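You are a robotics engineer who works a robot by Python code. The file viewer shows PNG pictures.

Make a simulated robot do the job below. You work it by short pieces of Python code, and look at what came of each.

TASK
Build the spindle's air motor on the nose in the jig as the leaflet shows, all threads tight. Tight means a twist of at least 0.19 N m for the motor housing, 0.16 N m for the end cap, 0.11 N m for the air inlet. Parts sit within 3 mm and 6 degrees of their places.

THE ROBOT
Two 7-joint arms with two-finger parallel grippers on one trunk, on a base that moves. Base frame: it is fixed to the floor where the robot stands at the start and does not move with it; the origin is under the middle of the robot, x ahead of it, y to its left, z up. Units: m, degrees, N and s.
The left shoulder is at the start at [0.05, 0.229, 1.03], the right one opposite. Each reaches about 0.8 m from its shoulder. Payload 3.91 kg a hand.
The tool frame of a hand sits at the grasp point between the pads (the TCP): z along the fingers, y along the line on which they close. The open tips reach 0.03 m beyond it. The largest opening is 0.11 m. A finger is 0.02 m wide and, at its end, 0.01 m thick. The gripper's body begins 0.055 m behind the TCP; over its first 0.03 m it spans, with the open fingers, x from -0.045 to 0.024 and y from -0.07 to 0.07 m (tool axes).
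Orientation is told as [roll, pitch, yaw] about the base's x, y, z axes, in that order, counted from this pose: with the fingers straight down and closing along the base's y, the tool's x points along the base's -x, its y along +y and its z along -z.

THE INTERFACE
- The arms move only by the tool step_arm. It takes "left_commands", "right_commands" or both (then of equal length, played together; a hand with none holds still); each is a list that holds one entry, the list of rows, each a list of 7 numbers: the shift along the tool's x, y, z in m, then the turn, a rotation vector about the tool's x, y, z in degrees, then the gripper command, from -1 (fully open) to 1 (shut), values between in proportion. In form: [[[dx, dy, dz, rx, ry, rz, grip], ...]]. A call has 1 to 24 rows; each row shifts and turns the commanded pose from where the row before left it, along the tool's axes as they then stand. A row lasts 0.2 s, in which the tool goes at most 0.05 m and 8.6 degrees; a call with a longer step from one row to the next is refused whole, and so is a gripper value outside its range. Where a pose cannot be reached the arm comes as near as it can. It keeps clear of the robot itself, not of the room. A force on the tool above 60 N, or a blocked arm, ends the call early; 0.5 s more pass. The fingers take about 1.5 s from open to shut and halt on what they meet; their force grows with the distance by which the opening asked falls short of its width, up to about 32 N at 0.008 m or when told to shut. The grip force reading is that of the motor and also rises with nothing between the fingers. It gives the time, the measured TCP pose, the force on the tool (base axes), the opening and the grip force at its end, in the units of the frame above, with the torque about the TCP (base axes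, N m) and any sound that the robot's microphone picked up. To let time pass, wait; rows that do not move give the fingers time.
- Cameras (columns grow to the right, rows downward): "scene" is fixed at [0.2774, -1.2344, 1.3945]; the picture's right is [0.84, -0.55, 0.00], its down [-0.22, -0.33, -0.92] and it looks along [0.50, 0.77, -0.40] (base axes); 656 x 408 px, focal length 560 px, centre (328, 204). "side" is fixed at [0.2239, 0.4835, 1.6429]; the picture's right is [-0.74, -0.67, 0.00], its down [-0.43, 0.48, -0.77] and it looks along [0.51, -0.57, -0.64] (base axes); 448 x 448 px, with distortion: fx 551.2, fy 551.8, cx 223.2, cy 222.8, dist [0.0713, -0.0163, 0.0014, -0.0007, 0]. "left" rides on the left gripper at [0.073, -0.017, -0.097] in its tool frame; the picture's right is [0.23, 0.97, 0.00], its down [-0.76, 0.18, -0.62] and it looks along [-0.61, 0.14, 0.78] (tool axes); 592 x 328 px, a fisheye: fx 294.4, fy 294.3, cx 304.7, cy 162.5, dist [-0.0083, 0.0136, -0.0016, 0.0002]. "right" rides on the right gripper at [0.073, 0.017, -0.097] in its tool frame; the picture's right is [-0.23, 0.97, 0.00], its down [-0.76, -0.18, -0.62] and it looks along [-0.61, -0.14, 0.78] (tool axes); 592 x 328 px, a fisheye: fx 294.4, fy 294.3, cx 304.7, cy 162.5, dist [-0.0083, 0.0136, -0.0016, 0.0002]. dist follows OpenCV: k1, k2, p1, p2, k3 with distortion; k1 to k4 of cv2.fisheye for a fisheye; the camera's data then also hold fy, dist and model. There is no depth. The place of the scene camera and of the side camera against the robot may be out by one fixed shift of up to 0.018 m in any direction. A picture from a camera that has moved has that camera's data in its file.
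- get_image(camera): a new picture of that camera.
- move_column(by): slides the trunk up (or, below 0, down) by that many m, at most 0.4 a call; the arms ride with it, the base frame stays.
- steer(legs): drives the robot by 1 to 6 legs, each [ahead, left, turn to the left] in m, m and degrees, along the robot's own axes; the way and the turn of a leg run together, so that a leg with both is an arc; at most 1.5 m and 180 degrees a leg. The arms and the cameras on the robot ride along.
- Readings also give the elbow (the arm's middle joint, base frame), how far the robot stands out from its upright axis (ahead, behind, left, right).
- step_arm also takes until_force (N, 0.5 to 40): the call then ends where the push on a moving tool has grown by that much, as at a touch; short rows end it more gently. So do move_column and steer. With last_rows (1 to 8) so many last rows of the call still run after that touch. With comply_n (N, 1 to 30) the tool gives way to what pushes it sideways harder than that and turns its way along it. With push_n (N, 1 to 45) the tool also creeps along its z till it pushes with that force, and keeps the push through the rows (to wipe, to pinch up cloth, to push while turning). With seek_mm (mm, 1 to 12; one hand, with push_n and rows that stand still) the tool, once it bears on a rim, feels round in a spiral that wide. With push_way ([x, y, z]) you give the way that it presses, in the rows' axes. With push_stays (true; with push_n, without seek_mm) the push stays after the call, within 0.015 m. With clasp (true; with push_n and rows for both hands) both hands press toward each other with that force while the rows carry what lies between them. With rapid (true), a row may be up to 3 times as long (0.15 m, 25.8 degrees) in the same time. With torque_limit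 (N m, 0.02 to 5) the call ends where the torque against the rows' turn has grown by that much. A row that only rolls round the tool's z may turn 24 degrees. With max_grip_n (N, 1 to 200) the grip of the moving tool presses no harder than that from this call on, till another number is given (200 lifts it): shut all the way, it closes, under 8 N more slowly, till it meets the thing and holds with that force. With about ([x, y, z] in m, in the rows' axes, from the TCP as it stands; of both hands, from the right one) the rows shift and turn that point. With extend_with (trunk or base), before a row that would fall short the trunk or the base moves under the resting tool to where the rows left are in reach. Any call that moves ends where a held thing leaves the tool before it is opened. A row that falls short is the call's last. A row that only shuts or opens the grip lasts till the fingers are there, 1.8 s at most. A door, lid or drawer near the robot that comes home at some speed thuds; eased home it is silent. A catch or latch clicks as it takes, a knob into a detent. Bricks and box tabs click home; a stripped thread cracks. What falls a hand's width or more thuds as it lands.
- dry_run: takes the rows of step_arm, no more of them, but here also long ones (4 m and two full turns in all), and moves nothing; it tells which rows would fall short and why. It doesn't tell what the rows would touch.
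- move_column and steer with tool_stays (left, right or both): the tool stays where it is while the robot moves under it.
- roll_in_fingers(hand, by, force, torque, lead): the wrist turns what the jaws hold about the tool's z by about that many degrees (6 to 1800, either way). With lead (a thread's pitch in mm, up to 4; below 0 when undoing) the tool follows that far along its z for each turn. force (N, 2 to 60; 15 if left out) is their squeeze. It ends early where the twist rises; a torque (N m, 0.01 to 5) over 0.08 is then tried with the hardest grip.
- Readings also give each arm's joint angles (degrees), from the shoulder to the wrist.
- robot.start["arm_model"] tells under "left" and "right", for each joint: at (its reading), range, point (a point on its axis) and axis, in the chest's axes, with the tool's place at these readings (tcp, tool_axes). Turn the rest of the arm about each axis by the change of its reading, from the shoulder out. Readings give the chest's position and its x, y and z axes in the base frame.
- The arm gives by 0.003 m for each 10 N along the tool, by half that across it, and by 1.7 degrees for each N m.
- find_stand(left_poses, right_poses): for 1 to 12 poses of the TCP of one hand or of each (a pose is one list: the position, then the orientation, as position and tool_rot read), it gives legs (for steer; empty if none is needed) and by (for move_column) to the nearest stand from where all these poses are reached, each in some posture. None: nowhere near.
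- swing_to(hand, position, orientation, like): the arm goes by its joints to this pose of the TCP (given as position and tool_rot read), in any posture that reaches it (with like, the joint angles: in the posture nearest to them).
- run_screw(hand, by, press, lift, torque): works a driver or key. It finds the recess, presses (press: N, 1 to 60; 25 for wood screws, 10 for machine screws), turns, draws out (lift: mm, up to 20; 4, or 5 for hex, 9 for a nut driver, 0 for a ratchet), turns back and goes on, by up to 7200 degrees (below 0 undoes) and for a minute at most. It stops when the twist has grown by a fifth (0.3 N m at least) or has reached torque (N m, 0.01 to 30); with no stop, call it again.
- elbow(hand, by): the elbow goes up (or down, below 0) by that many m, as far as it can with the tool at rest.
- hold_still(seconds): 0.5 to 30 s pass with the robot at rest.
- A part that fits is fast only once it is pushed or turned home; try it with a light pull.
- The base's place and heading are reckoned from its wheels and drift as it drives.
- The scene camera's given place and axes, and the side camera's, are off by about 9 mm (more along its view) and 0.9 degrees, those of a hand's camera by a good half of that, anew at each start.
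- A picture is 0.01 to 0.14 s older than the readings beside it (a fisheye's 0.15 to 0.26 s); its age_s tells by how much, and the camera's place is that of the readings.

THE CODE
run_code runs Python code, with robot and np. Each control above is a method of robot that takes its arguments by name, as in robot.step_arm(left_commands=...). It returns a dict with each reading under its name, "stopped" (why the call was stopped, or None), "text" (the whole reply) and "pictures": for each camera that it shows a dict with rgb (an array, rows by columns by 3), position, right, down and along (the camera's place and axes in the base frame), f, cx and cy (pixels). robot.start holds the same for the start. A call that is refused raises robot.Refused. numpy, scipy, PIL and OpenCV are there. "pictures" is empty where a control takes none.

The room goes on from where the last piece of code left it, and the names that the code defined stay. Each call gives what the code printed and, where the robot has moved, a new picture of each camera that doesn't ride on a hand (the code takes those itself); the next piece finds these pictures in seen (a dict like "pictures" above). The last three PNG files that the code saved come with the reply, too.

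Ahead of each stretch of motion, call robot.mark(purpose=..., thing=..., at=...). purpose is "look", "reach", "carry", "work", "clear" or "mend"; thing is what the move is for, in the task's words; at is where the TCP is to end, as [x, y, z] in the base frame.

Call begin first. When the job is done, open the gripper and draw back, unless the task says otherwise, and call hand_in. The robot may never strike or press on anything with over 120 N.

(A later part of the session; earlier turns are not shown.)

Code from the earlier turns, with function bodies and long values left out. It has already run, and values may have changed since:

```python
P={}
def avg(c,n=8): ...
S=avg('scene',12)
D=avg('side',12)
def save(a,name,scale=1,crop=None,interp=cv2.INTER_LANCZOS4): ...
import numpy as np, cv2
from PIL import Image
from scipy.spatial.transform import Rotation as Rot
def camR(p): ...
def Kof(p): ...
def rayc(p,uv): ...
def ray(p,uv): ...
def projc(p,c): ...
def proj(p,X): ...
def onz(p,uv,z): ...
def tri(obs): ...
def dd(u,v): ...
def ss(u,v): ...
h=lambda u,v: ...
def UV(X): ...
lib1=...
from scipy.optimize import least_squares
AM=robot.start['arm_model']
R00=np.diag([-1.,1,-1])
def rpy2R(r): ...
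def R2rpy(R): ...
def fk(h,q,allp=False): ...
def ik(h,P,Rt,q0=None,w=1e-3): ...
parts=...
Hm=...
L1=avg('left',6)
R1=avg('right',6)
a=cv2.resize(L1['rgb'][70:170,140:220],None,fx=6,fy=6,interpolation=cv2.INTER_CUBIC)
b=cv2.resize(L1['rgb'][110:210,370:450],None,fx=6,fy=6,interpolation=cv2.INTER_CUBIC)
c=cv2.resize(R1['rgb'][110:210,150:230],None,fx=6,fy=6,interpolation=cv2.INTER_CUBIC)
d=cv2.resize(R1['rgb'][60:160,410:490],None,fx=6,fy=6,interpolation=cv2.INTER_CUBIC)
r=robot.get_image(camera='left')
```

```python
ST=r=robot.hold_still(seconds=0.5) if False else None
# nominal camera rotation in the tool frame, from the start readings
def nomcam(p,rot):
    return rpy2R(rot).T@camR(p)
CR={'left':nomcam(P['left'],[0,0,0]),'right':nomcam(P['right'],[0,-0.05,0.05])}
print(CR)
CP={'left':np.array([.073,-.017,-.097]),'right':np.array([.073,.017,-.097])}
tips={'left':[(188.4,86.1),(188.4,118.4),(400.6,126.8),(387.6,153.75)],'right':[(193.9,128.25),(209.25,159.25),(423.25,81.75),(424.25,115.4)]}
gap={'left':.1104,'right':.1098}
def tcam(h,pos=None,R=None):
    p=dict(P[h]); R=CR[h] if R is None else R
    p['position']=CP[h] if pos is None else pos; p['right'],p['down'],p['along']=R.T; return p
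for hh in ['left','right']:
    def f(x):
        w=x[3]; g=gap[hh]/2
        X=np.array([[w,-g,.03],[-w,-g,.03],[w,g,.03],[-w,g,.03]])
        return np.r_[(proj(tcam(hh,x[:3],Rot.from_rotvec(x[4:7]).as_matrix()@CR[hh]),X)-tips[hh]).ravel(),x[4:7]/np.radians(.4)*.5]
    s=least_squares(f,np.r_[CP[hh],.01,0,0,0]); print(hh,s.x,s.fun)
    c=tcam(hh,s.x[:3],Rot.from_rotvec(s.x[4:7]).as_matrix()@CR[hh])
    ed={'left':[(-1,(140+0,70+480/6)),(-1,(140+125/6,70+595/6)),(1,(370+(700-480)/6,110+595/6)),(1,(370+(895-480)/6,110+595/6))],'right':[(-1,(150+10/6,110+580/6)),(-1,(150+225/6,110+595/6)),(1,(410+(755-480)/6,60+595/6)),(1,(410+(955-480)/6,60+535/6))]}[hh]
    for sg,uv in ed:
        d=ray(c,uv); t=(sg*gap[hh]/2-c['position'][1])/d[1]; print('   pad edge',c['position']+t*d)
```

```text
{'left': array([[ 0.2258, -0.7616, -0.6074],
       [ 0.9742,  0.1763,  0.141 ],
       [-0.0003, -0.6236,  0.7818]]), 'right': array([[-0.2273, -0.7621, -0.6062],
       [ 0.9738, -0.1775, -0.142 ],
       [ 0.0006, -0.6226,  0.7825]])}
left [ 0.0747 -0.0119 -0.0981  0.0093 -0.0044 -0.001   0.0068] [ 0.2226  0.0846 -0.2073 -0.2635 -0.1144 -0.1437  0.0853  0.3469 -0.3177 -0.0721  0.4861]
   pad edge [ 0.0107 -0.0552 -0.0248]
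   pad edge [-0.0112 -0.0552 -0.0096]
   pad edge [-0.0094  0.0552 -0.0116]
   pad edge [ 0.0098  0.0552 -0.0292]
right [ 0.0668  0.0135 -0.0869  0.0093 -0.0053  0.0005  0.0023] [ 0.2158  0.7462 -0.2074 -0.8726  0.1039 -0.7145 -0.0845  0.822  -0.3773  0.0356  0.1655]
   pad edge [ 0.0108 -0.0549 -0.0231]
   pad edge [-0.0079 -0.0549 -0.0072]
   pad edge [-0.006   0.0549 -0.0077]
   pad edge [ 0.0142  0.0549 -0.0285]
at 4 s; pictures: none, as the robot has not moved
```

```python
lib2=r'''
import pickle
Y0=-10.6
EU=np.array([np.cos(np.radians(Y0)),np.sin(np.radians(Y0)),0]); EV=np.array([-EU[1],EU[0],0]); EZ=np.array([0,0,1.])
def Ryaw(y): return rpy2R([0,0,y])
def g_of(gap): return float(np.clip(1-gap/0.055,-1,1))
def keep(r):
    global LAST
    LAST=r; LOG.append({k:v for k,v in r.items() if k not in('pictures','text')}); return r
def meas(h,r=None):
    r=r or LAST; return np.array(r[h+'_position']),rpy2R(r[h+'_tool_rot'])
def show(r=None,hs=('left','right')):
    r=r or LAST
    print('t',r['time_s'],'stopped:',r['stopped'],{k:v for k,v in r.items() if k not in KNOWN and not k.startswith(('left_','right_'))})
    for h in hs:
        p,R=meas(h,r)
        print(' ',h,p,r[h+'_tool_rot'],'err mm',np.round((p-CMD[h][0])*1e3,1),'deg',np.round(Rot.from_matrix(R@CMD[h][1].T).as_rotvec(degrees=True),2),'F',r[h+'_ft_force'],'T',r[h+'_ft_torque'],'gap',r[h+'_finger_gap'],r[h+'_gripper_force'],'q',np.round(r[h+'_joint angles']).astype(int),{k:v for k,v in r.items() if k.startswith(h+'_') and k not in KNOWN})
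def resync(h): CMD[h]=meas(h)
def curve(pts,rad):
    # polyline with rounded corners, finely sampled; gives points and the waypoint parameter
    pts=[np.array(p,float) for p in pts]; out=[pts[0]]; par=[0.]
    for i in range(1,len(pts)-1):
        a,b,c=pts[i-1],pts[i],pts[i+1]; la,lc=np.linalg.norm(b-a)+1e-9,np.linalg.norm(c-b)+1e-9
        rr=rad[i-1] if np.ndim(rad) else rad
        ra=min(rr,la*(.5 if i>1 else .9)); rc=min(rr,lc*(.5 if i<len(pts)-2 else .9))
        p0=b+(a-b)*ra/la; p2=b+(c-b)*rc/lc
        for t in np.linspace(0,1,15):
            out.append((1-t)**2*p0+2*t*(1-t)*b+t*t*p2); par.append((1-t)*(i-ra/la)+t*(i+rc/lc))
    out.append(pts[-1]); par.append(len(pts)-1.)
    return np.array(out),np.array(par)
def plan(h,wps,v=0.04,rad=0.04,n=None,w=7.5):
    # wps: list of (position, yaw or R or None, gap or None); gives absolute poses and grips per row
    p0,R0=CMD[h]; Ps=[p0]; Rs=[R0]; Gs=[GRIP[h]]
    for p,R,g in wps:
        Ps.append(np.array(p,float) if p is not None else Ps[-1])
        Rs.append(Rs[-1] if R is None else (Ryaw(R) if np.ndim(R)==0 else R)); Gs.append(Gs[-1] if g is None else g_of(g))
    C,par=curve(Ps,rad)
    pf=np.linspace(0,len(Ps)-1,400); Cf=np.stack([np.interp(pf,par,C[:,k]) for k in range(3)],1)
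    rv=[Rot.from_matrix(Rs[i].T@Rs[i+1]).as_rotvec() for i in range(len(Rs)-1)]
    seg=np.minimum(pf.astype(int),len(rv)-1); an=np.array([np.degrees(np.linalg.norm(x)) for x in rv])
    ds=np.maximum(np.linalg.norm(np.diff(Cf,axis=0),axis=1)/v,an[seg[:-1]]*np.diff(pf)/w)+1e-9
    s=np.r_[0,np.cumsum(ds)]; T=s[-1]
    nn=n or max(1,int(np.ceil(T+(1.5 if T>1 else 0.5))))
    prof=np.minimum(1,np.minimum((np.arange(nn)+1)/1.8,(nn-np.arange(nn))/2.6)); prof=np.cumsum(prof)/prof.sum()
    out=[]
    for q in np.interp(prof*T,s,pf):
        i=min(int(q),len(rv)-1); f=q-i
        out.append((np.array([np.interp(q,par,C[:,k]) for k in range(3)]),Rs[i]@Rot.from_rotvec(rv[i]*f).as_matrix(),Gs[i+1] if f>1e-6 or i==0 else Gs[i]))
    return out
def rows_of(h,poses):
    p,R=CMD[h]; rows=[]
    for P_,R_,g in poses:
        rows.append([*map(float,R.T@(P_-p)),*map(float,Rot.from_matrix(R.T@R_).as_rotvec(degrees=True)),float(g)]); p,R=P_,R_
    return rows
def run(poses,dry=False,**kw):
    n=max(len(v) for v in poses.values())
    for h in poses: poses[h]=poses[h]+[poses[h][-1]]*(n-len(poses[h]))
    r=None
    for i in range(0,n,24):
        a={h+'_commands':[rows_of(h,v[i:i+24])] for h,v in poses.items()}
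        if dry: print(robot.dry_run(**a)['text']); return
        r=keep(robot.step_arm(**a,**kw))
        for h,v in poses.items(): e=v[i:i+24][-1]; CMD[h]=(e[0],e[1]); GRIP[h]=e[2]
        if r['stopped']: break
    return r
def go(left=None,right=None,v=0.04,rad=0.04,dry=False,hold=0,sync=True,**kw):
    W={h:w for h,w in(('left',left),('right',right)) if w}
    ps={h:plan(h,w,v,rad) for h,w in W.items()}
    if sync and len(ps)>1:
        n=max(len(x) for x in ps.values()); ps={h:plan(h,w,v,rad,n) for h,w in W.items()}
    for h in ps: ps[h]+= [ps[h][-1]]*hold
    return run(ps,dry,**kw)
def camof(h,p,R,base=None):
    c=dict(base if base is not None else P[h]); c['position']=p+R@CAL[h][0]; c['right'],c['down'],c['along']=(R@CAL[h][1]).T; c['tp'],c['tR'],c['hand']=p,R,h
    return c
def snap(h,name=None,n=6):
    a=avg(h,n); Rg=camR(a); Rt=Rg@CR[h].T
    a['given']=(np.array(a['position']),Rg); p,R=meas(h)
    c=camof(h,p,R,a); c['cmd']=CMD[h]; c['gap']=LAST[h+'_finger_gap']; c['q']=LAST[h+'_joint angles']; c['chest']=(LAST['chest position'],LAST['chest axes'])
    c['name']=name or 'v%d'%len(V); V[c['name']]=c; return c
'''
open('lib2.py','w').write(lib2); exec(lib2)
KNOWN=set(robot.start.keys()); LOG=[]; V={}
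LAST={'time_s':4.1,'stopped':None,'left_position':[0.6447,0.0374,1.2371],'left_tool_rot':[0,0,-10.6],'right_position':[0.6543,-0.2412,1.2169],'right_tool_rot':[0,0,-10.5]}
CMD={'left':(np.array([0.6447,0.0374,1.2371]),Ryaw(-10.6)),'right':(np.array([0.6543,-0.2412,1.2169]),Ryaw(-10.55))}; GRIP={'left':-1,'right':-1}
CAL={'left':(np.array([0.0747,-0.0119,-0.0981]),Rot.from_rotvec([-0.0044,-0.001,0.0068]).as_matrix()@CR['left']),'right':(np.array([0.0668,0.0135,-0.0869]),Rot.from_rotvec([-0.0053,0.0005,0.0023]).as_matrix()@CR['right'])}
V['L1']=camof('left',*meas('left'),L1); V['R1']=camof('right',*meas('right'),R1)
la=lambda u,v:(185+(u+.5)/7-.5,5+(v+.5)/7-.5); rb=lambda u,v:(280+(u+.5)/7-.5,(v+.5)/7-.5)
for n,a,b in [('bolt',la(120,386),rb(781,203)),('bolt',la(527,450),rb(1207,151)),('brg1',la(312,762),None),('fplate',la(829,1099),((1256+.5)/2.5-.5,(273+.5)/2.5-.5)),('felt',la(1114,969),((1331+.5)/2.5-.5,(191+.5)/2.5-.5)),('brg2',((305+.5)/2.5-.5,(305+.5)/2.5-.5),rb(152,949)),('redcap',(347/2.5,256/2.5),rb(300,724))]:
    if b: print(n,tri([(V['L1'],a),(V['R1'],b)]))
    print('    ',onz(V['L1'],a,0.861),onz(V['R1'],b,0.861) if b else '')
```

```text
bolt (array([ 0.7274, -0.13  ,  0.862 ]), [array([0. , 0.2]), array([-0.1, -0.2])])
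     [ 0.7274 -0.1304  0.861 ] [ 0.728  -0.1298  0.861 ]
bolt (array([ 0.7456, -0.028 ,  0.8638]), [array([-0. , -0.2]), array([0.1, 0.2])])
     [ 0.747  -0.0284  0.861 ] [ 0.7463 -0.0269  0.861 ]
     [ 0.8355 -0.0904  0.861 ] 
fplate (array([0.943 , 0.0514, 0.866 ]), [array([-0. ,  0.3]), array([-0.1, -0.3])])
     [0.9462 0.0516 0.861 ] [0.9479 0.0547 0.861 ]
felt (array([0.8929, 0.1294, 0.8664]), [array([ 0., -0.]), array([0., 0.])])
     [0.8967 0.1304 0.861 ] [0.8966 0.1336 0.861 ]
brg2 (array([ 0.8506, -0.3351,  0.8632]), [array([0. , 0.6]), array([-0.3, -0.7])])
     [ 0.8504 -0.3363  0.861 ] [ 0.8534 -0.3358  0.861 ]
redcap (array([ 0.806 , -0.2765,  0.8644]), [array([0. , 0.4]), array([-0.2, -0.5])])
     [ 0.8068 -0.2785  0.861 ] [ 0.8087 -0.277   0.861 ]
at 4 s; pictures: none, as the robot has not moved
```

```python
S2=avg('scene',6); D2=avg('side',6)
def draw(p,segs,name=None,scale=5,crop=None,col=(255,0,0),img=None,gamma=1):
    x0,y0,x1,y1=[int(v) for v in crop] if crop is not None else (0,0,p['rgb'].shape[1],p['rgb'].shape[0])
    x0=max(x0,0); y0=max(y0,0)
    a=cv2.resize(np.ascontiguousarray(p['rgb'][y0:y1,x0:x1]),None,fx=scale,fy=scale,interpolation=cv2.INTER_CUBIC) if img is None else img
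    if gamma!=1 and img is None: a=(255*(a/255.)**gamma).astype(np.uint8)
    for s in segs:
        uv=(proj(p,np.array(s).reshape(-1,3))-[x0,y0]+.5)*scale-.5
        if len(uv)==1: cv2.circle(a,tuple(np.int32(uv[0]*16)),3*16,col,1,cv2.LINE_AA,4)
        else: cv2.polylines(a,[np.int32(uv*16)],False,col,1,cv2.LINE_AA,4)
    if name: Image.fromarray(a).save(name)
    return a
def box(p,R,lo,hi):
    c=np.array([[x,y,z] for x in(lo[0],hi[0]) for y in(lo[1],hi[1]) for z in(lo[2],hi[2])])@R.T+p
    return [np.linspace(c[i],c[j],8) for i in range(8) for j in range(i) if bin(i^j).count('1')==1]
off=np.array([-0.004,0.007,0.0])
sg=[]
for hh in ['left','right']:
    p,R=meas(hh); p=p+off
    sg+=box(p,R,(-.045,-.07,-.085),(.024,.07,-.055))+box(p,R,(-.01,.055,-.055),(.01,.065,.03))+box(p,R,(-.01,-.065,-.055),(.01,-.055,.03))+[p+R@CP[hh]]
draw(D2,sg,'a.png',5,(140,0,400,215),gamma=.7); draw(S2,sg,'b.png',8,(130,0,260,100),gamma=.6)
print(tri([(D,((727+.5)/2.5-.5,(393+.5)/2.5-.5)),(S,(339,223))]))
```

```text
(array([ 0.8325, -0.4335,  0.9338]), [array([0.6, 1.1]), array([ 1. , -1.2])])
at 4 s; pictures: a.png, b.png
```

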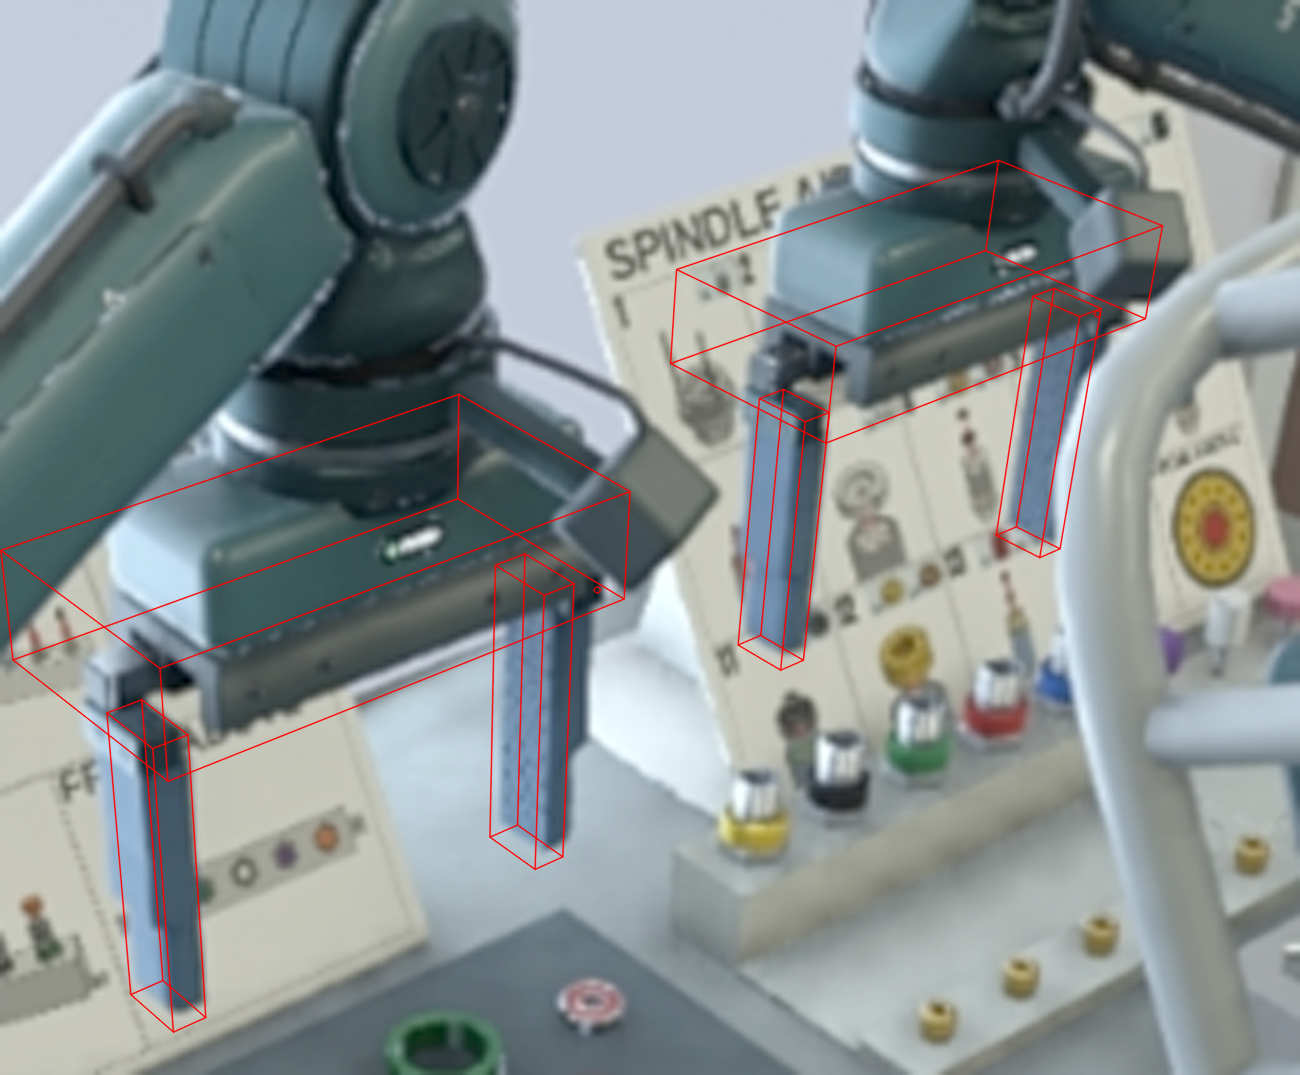

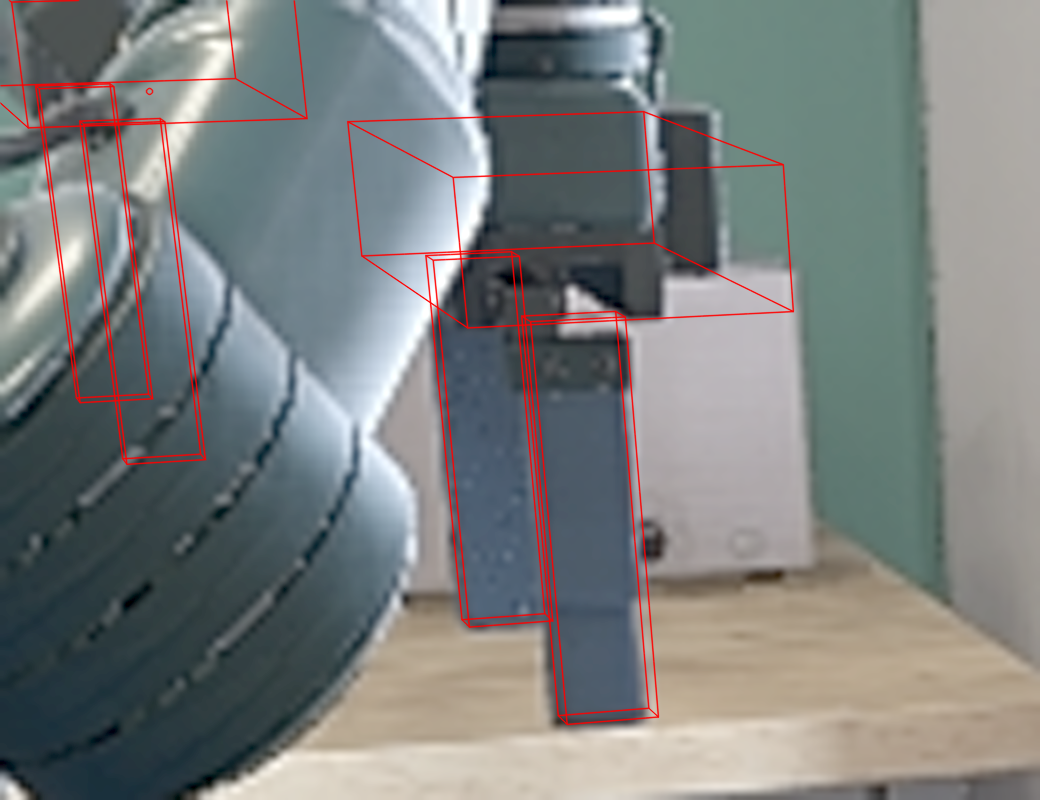

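```python
open('lib3.py','w').write('')
B2=np.array([0.8505,-0.335,0.862]); FP=np.array([0.943,0.0514,0.86])
Lw=[(np.array([0.83,0.06,1.07]),20,0.07)]; Rw=[(np.array([0.77,-0.30,1.03]),-10.6,0.05)]
go(left=Lw+[(FP+[0,-0.01,0.14],66,0.07)],right=Rw+[(B2+[0,0,0.08],-10.6,0.05)],dry=True)
robot.mark(purpose="reach",thing="bearing (right hand) and front plate (left hand)",at=[0.8505,-0.335,0.885])
r=go(left=Lw,right=Rw); show()
l=snap('left','L2'); r_=snap('right','R2')
for c in (l,r_):
    print(c['given'][0]-c['tp']-c['tR']@CP[c['hand']], Rot.from_matrix(c['given'][1]@CR[c['hand']].T@c['tR'].T).as_rotvec(degrees=True))
save(l['rgb'],'l.png',2.5); save(r_['rgb'],'r.png',2.5)
```

```text
every row is in reach
t 6.3 stopped: None {"left joints allow a turn about the tool's z of": [250.0, -110.0], "right joints allow a turn about the tool's z of": [320.0, -40.0]}
  left [0.8294 0.0608 1.0697] [-0.2, 0.0, 19.8] err mm [-0.6  0.8 -0.3] deg [-0.19 -0.07 -0.2 ] F [-0.2, 0.0, 0.5] T [-0.01, -0.02, 0.03] gap 0.07 0.0 q [ 115   35 -103   85  110  -93   78] {}
  right [ 0.7714 -0.2996  1.0297] [-0.1, 0.3, -10.6] err mm [ 1.4  0.4 -0.3] deg [-0.04  0.31  0.  ] F [-0.5, 0.6, 0.2] T [-0.01, 0.01, -0.01] gap 0.0505 0.2 q [ 108   36 -101   85  -75   92 -132] {}
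[0.0001 0.0002 0.0003] [-0.0997  0.0177  0.1255]
[0.0012 0.0001 0.0002] [-0.0559 -0.1203  0.1287]
at 6 s; pictures: scene, side, l.png, r.png
```

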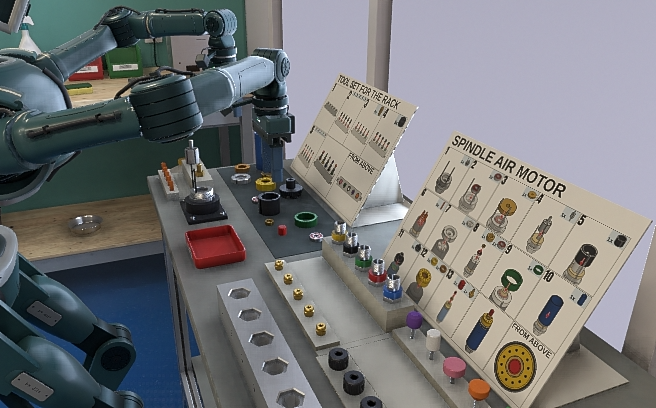

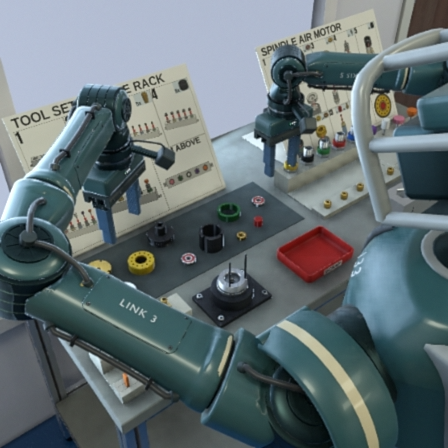

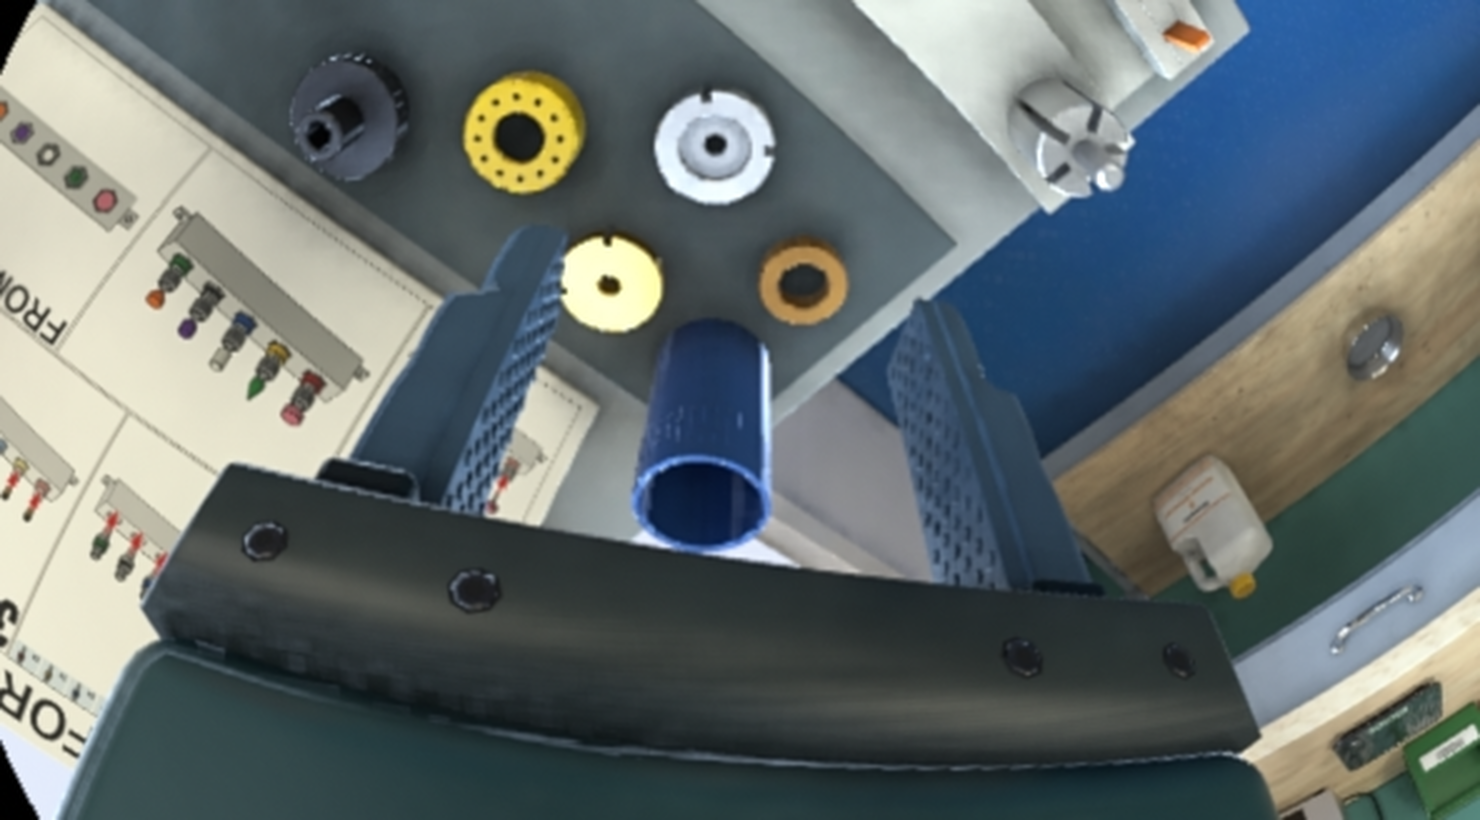

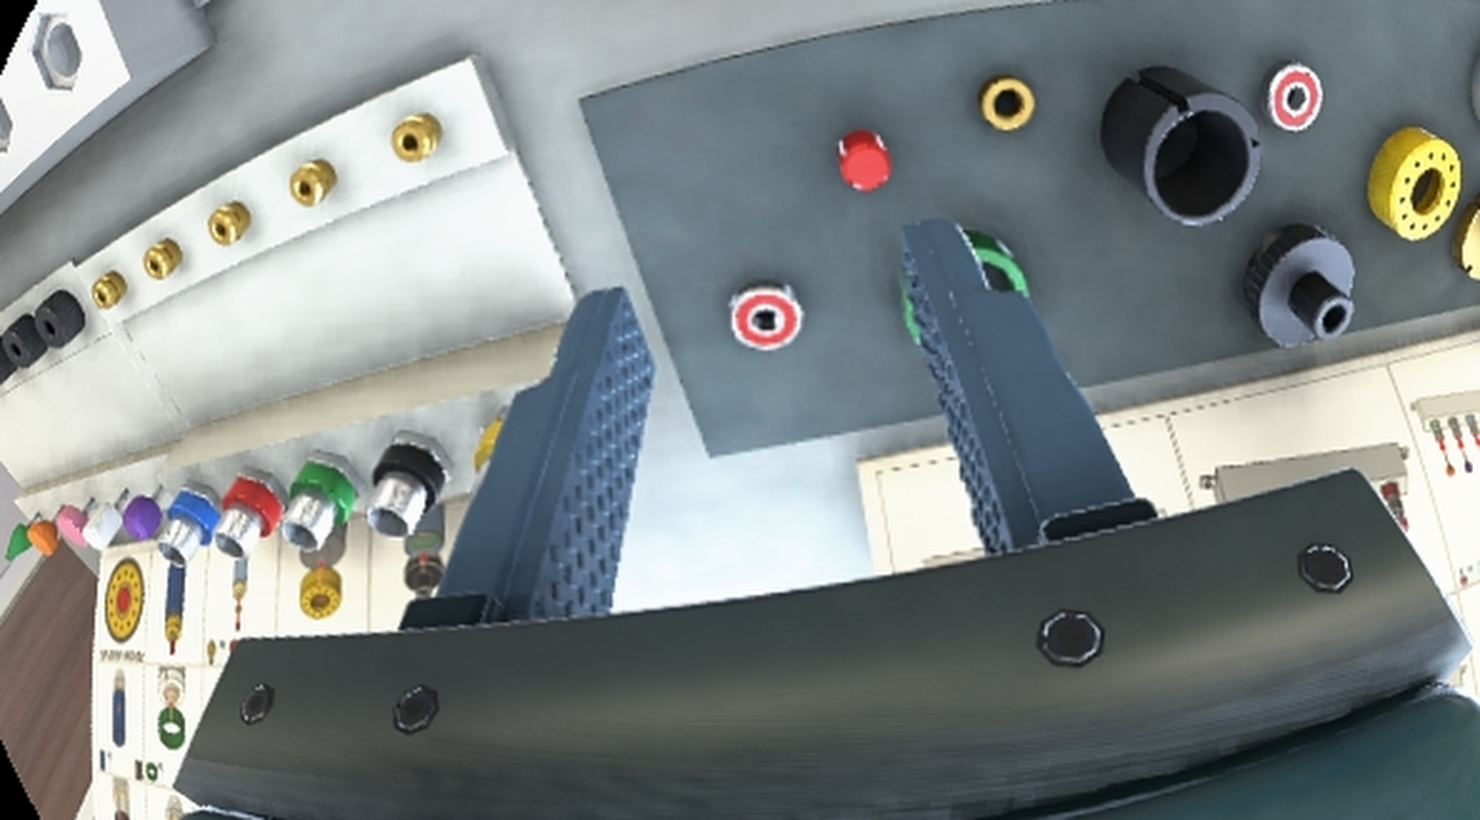

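```python
def Rtilt(yaw,t): return Ryaw(yaw)@Rot.from_euler('y',-t,degrees=True).as_matrix()
r=go(left=[(FP+[-0.003,-0.012,0.115],Rtilt(66,5),0.066)],right=[(B2+[-0.005,0,0.065],-10.6,0.045)]); show()
l=snap('left','L3'); r_=snap('right','R3')
for c in (l,r_):
    print(c['tR'].T@(c['given'][0]-c['tp'])-CP[c['hand']], Rot.from_matrix(c['given'][1]@CR[c['hand']].T@c['tR'].T).as_rotvec(degrees=True))
save(l['rgb'],'l.png',2.5); save(r_['rgb'],'r.png',2.5)
```

```text
t 8.3 stopped: None {"left joints allow a turn about the tool's z of": [280.0, -70.0], "right joints allow a turn about the tool's z of": [330.0, -20.0]}
  left [0.9402 0.0401 0.9761] [0.2, -5.2, 65.9] err mm [0.2 0.7 1.1] deg [ 0.26  0.1  -0.08] F [0.1, 0.0, -0.4] T [0.01, -0.02, 0.02] gap 0.066 0.1 q [ 102   16 -111   50  106  -86  107] {}
  right [ 0.8477 -0.3336  0.9269] [-0.1, 0.3, -10.6] err mm [ 2.2  1.4 -0.1] deg [-0.04  0.31  0.  ] F [-0.3, 0.5, 0.1] T [0.01, -0.04, 0.0] gap 0.0453 0.1 q [  96   26 -105   60  -79   83 -147] {}
[-0.0011 -0.0011 -0.0004] [-0.0717 -0.082  -0.0118]
[-0.0009 -0.     -0.0009] [-0.0401 -0.2213  0.0197]
at 9 s; pictures: scene, side, l.png, r.png
```

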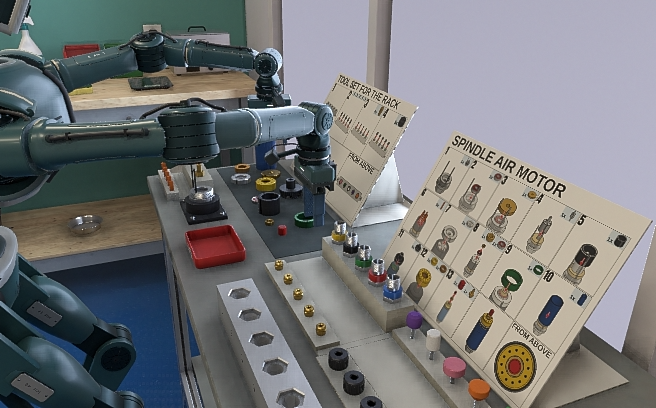

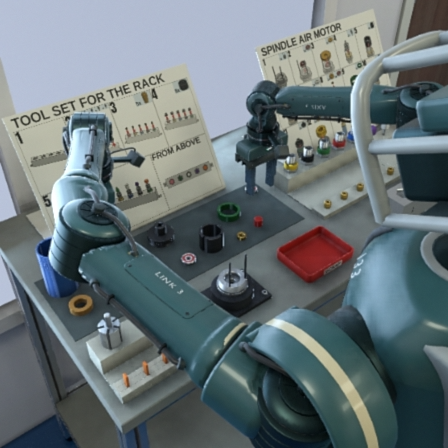

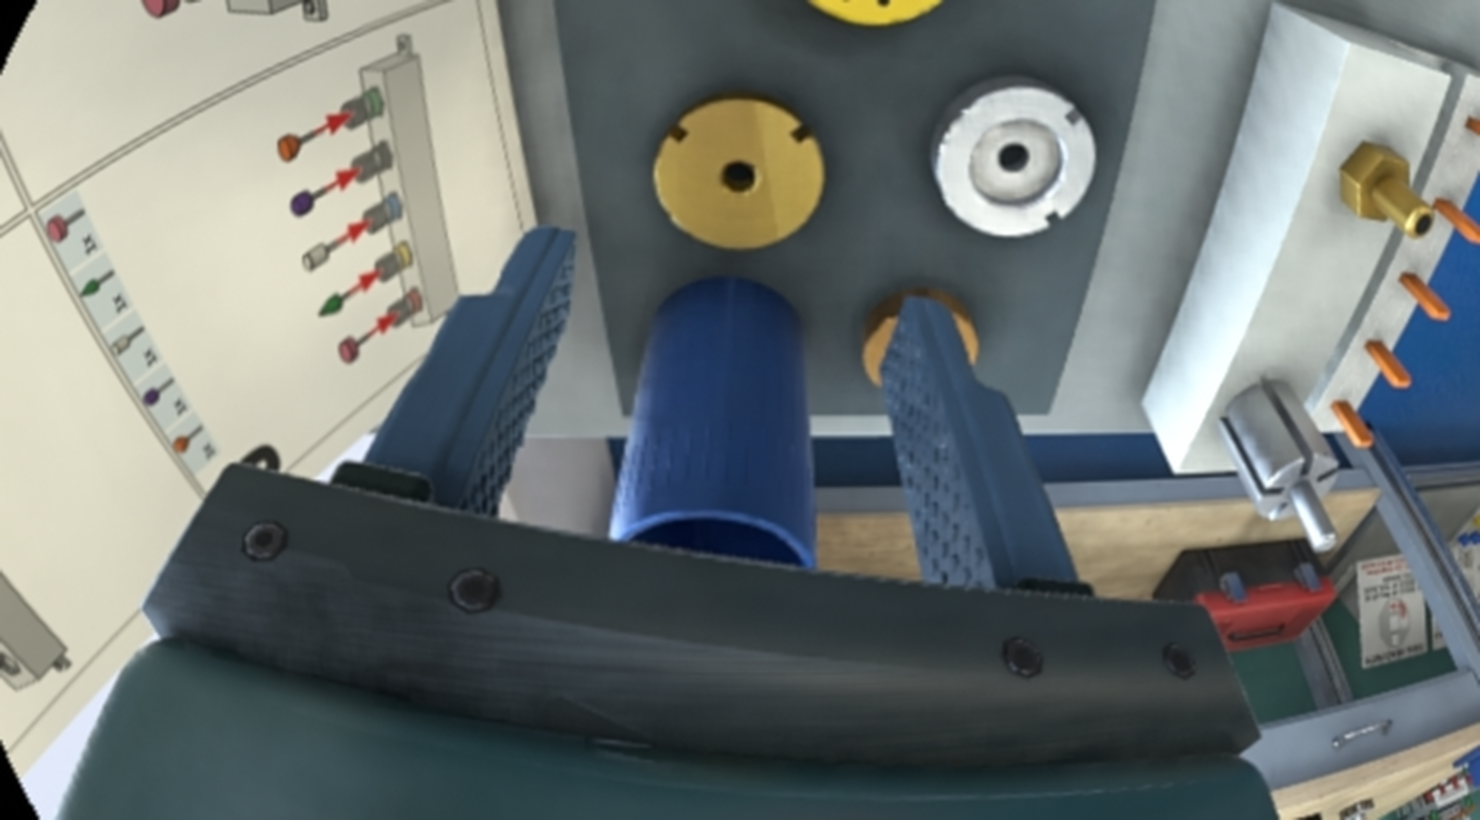

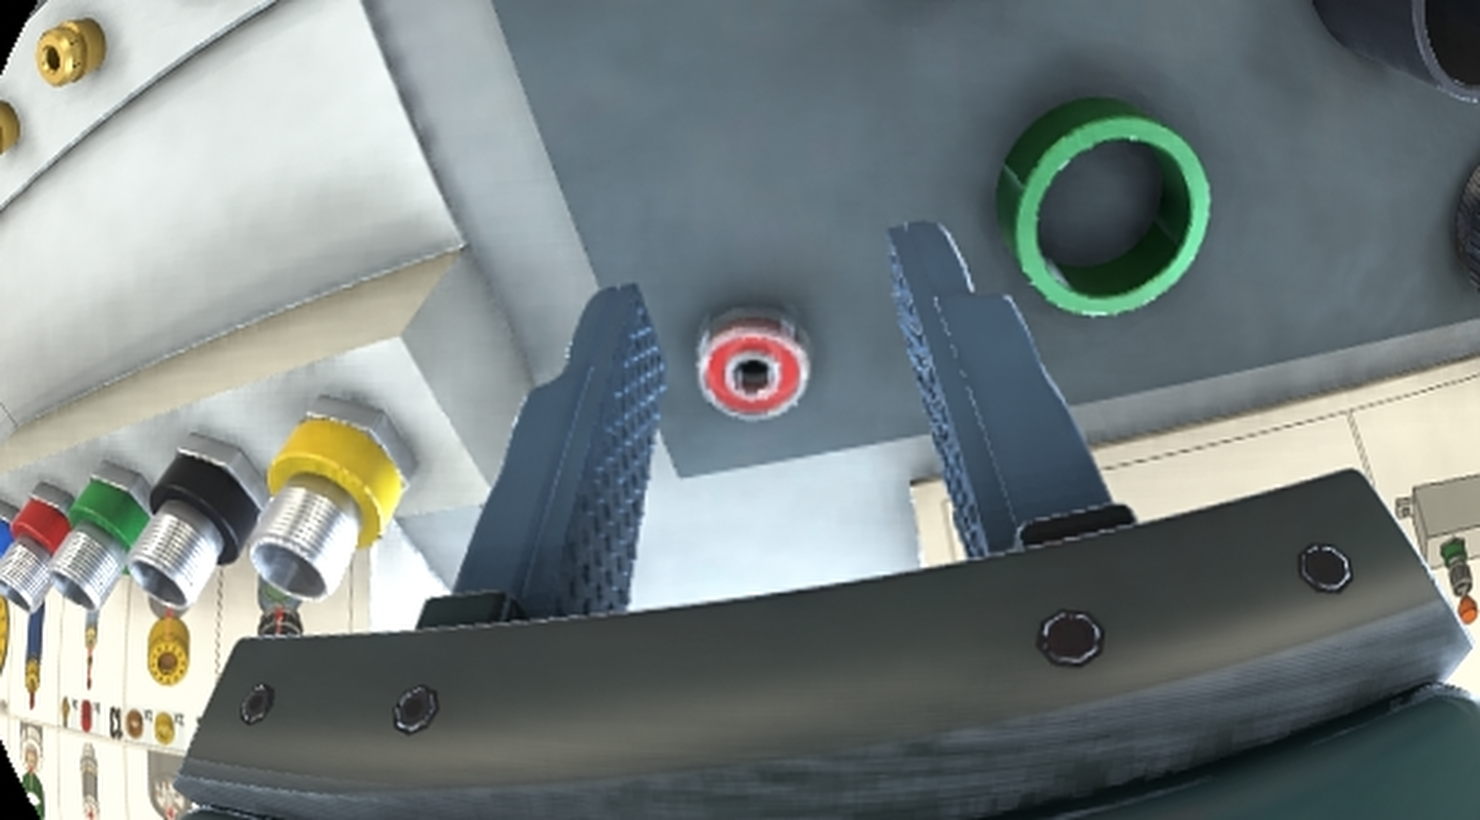

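```python
lib3=r'''
from scipy.ndimage import map_coordinates, gaussian_filter1d
from scipy.sparse import lil_matrix
CH={'y':lambda a:a@np.array([.3,.5,.2]),'r':lambda a:a[...,0]-.5*(a[...,1]+a[...,2]),'g':lambda a:a[...,1],'gr':lambda a:a[...,1]-.5*(a[...,0]+a[...,2]),'R':lambda a:a[...,0],'b':lambda a:a[...,2],'bl':lambda a:a[...,2]-a[...,0],'ye':lambda a:a[...,0]-a[...,2]}
def basis(n):
    n=np.array(n,float); n=n/np.linalg.norm(n); a=np.array([1.,0,0])-n*n[0]; a/=np.linalg.norm(a); return a,np.cross(n,a),n
def circ(c,r,n=(0,0,1),ang=None):
    a,b,n=basis(n); t=np.radians(np.linspace(0,360,73) if ang is None else np.array(ang,float))
    return np.array(c)+r*(np.cos(t)[:,None]*a+np.sin(t)[:,None]*b)
def scan(v,uv,nr,ch,pol,s,thr):
    im=CH[ch](v['f32']); o=np.arange(-s-1,s+1.01,.1); H,W=im.shape
    pts=uv[:,None,:]+o[None,:,None]*nr[:,None,:]; tg=nr[:,::-1]*[1,-1]
    pr=np.mean([map_coordinates(im,[pts[...,1]+k*tg[:,1:2],pts[...,0]+k*tg[:,0:1]],order=3,mode='nearest') for k in(-.6,0,.6)],0)
    g=gaussian_filter1d(pr,3,axis=1,order=1)*10; g=np.abs(g) if pol==0 else g*pol
    g=g[:,10:-10]; o=o[10:-10]; i=g.argmax(1); m=g.max(1)
    ok=(m>thr)&(i>0)&(i<len(o)-1)&(uv[:,0]>2)&(uv[:,0]<W-3)&(uv[:,1]>2)&(uv[:,1]<H-3)
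    return (uv+o[i][:,None]*nr),ok
def edges(v,c,r,ch='y',pol=-1,s=2.,arc=None,n=(0,0,1),thr=8,step=None):
    # pol: sign of the change going outward; arc: degrees counted from the side that faces the camera
    a,b,nn=basis(n); d=v['position']-c; a0=np.degrees(np.arctan2(d@b,d@a)); rp=r/np.linalg.norm(d)*v['f']
    step=step or max(3,np.degrees(1.3/rp)); arc=[(0,360)] if arc is None else arc
    ang=np.concatenate([np.arange(x,y,step) for x,y in arc])+a0
    uv=proj(v,circ(c,r,n,ang)); t=proj(v,circ(c,r,n,ang+1))-proj(v,circ(c,r,n,ang-1)); nr=t[:,::-1]*[1,-1]; nr/=np.linalg.norm(nr,axis=1)[:,None]
    nr*=np.sign(np.sum(nr*(uv-proj(v,np.array(c))),1))[:,None]
    e,ok=scan(v,uv,nr,ch,pol,s,thr); return e[ok]
def cres(v,uv,c,r,n=(0,0,1)):
    n=np.array(n,float); d=ray(v,uv); t=((c-v['position'])@n)/(d@n); X=v['position']+d*t[:,None]; w=X-c; rr=np.linalg.norm(w,axis=1)
    tg=np.cross(n,w/rr[:,None]); m=np.cross(d,tg); m/=np.linalg.norm(m,axis=1)[:,None]
    return (rr-r)*np.abs(np.sum(m*w/rr[:,None],1))/t*v['f']
def fitc(v,c,r,ch='y',pol=-1,s=3.,arc=None,n=(0,0,1),fixr=False,thr=8,it=3):
    c=np.array(c,float); a,b,nn=basis(n)
    for k in range(it):
        uv=edges(v,c,r,ch,pol,max(1.,s/(1+k)),arc,n,thr)
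        if len(uv)<6: return c,r,uv,9
        so=least_squares(lambda x:cres(v,uv,c+a*x[0]+b*x[1],r+(0 if fixr else x[2]),nn),np.zeros(3),loss='cauchy',f_scale=.3,x_scale=1e-3)
        c=c+a*so.x[0]+b*so.x[1]; r=r+(0 if fixr else so.x[2])
    ok=np.abs(so.fun)<.6
    return c,r,uv[ok],np.sqrt(np.mean(so.fun[ok]**2))
def dots(a,uv,crop,scale,col=(0,255,0)):
    for q in np.reshape(uv,(-1,2)):
        cv2.circle(a,tuple(np.int32(((q-[max(int(crop[0]),0),max(int(crop[1]),0)]+.5)*scale-.5)*16)),24,col,-1,cv2.LINE_AA,4)
    return a
def tile(ims,name,cols=None):
    cols=cols or len(ims); H=max(i.shape[0] for i in ims); W=max(i.shape[1] for i in ims); rows=-(-len(ims)//cols)
    o=np.zeros((rows*H,cols*W,3),np.uint8)
    for k,i in enumerate(ims): o[k//cols*H:k//cols*H+i.shape[0],k%cols*W:k%cols*W+i.shape[1]]=i
    Image.fromarray(o).save(name)
def cropat(v,X,hw,hh=None):
    u=np.round(proj(v,np.array(X,float))).astype(int); hh=hh or hw
    x0=int(np.clip(u[0]-hw,0,v['rgb'].shape[1]-2*hw)); y0=int(np.clip(u[1]-hh,0,v['rgb'].shape[0]-2*hh))
    return (x0,y0,x0+2*hw,y0+2*hh)
def ortho(v,c,half=0.03,res=0.0001,ax=None,gamma=1):
    # the plane through c seen from above: up = +u, left = +v
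    a,b=(EU,EV) if ax is None else ax; n=int(round(2*half/res)); g=(np.arange(n)-(n-1)/2)*res
    X=np.array(c)-g[:,None,None]*a-g[None,:,None]*b; uv=proj(v,X.reshape(-1,3)).reshape(n,n,2).astype(np.float32)
    o=cv2.remap(v['f32'],uv[...,0],uv[...,1],cv2.INTER_CUBIC); return (255*(np.clip(o,0,255)/255)**gamma).astype(np.uint8)
'''
open('lib3.py','w').write(lib3); exec(lib3)
F={'brg2':(B2.copy(),.0100,'r',-1,None),'brg1':(np.array([.8355,-.0904,.862]),.0100,'r',-1,None),
'fplate':(np.array([.943,.0514,.860]),.0235,'R',-1,None),'rplate':(np.array([.857,.059,.865]),.0235,'y',-1,[(80,280)]),
'muff':(np.array([.893,-.018,.872]),.024,'R',-1,[(80,280)]),'muffh':(np.array([.893,-.018,.872]),.010,'R',1,[(-90,90)]),
'felt':(np.array([.893,.1294,.866]),.02,'R',-1,[(80,280)]),'felth':(np.array([.893,.1294,.866]),.0105,'R',1,[(-90,90)]),
'green':(np.array([.872,-.256,.870]),.0235,'g',-1,None),'greenh':(np.array([.872,-.256,.870]),.018,'g',1,None),
'collar':(np.array([.801,-.218,.861]),.009,'R',-1,[(70,290)]),'collarh':(np.array([.801,-.218,.861]),.0045,'R',1,None),
'cyl':(np.array([.833,-.158,.8925]),.0235,'y',-1,None),'hous':(np.array([.965,.121,.957]),.027,'b',-1,None),'redcap':(np.array([.803,-.276,.870]),.009,'R',-1,None)}
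ims=[]
for n in ['L1','L2','L3','R1','R2','R3']:
    v=V[n]; ims.append(draw(v,[circ(f[0],f[1]) for f in F.values()],None,3,(120,0,592,230)))
tile(ims[:3],'a.png',1); tile(ims[3:],'b.png',1)
```

```text
at 9 s; pictures: none, as the robot has not moved
```

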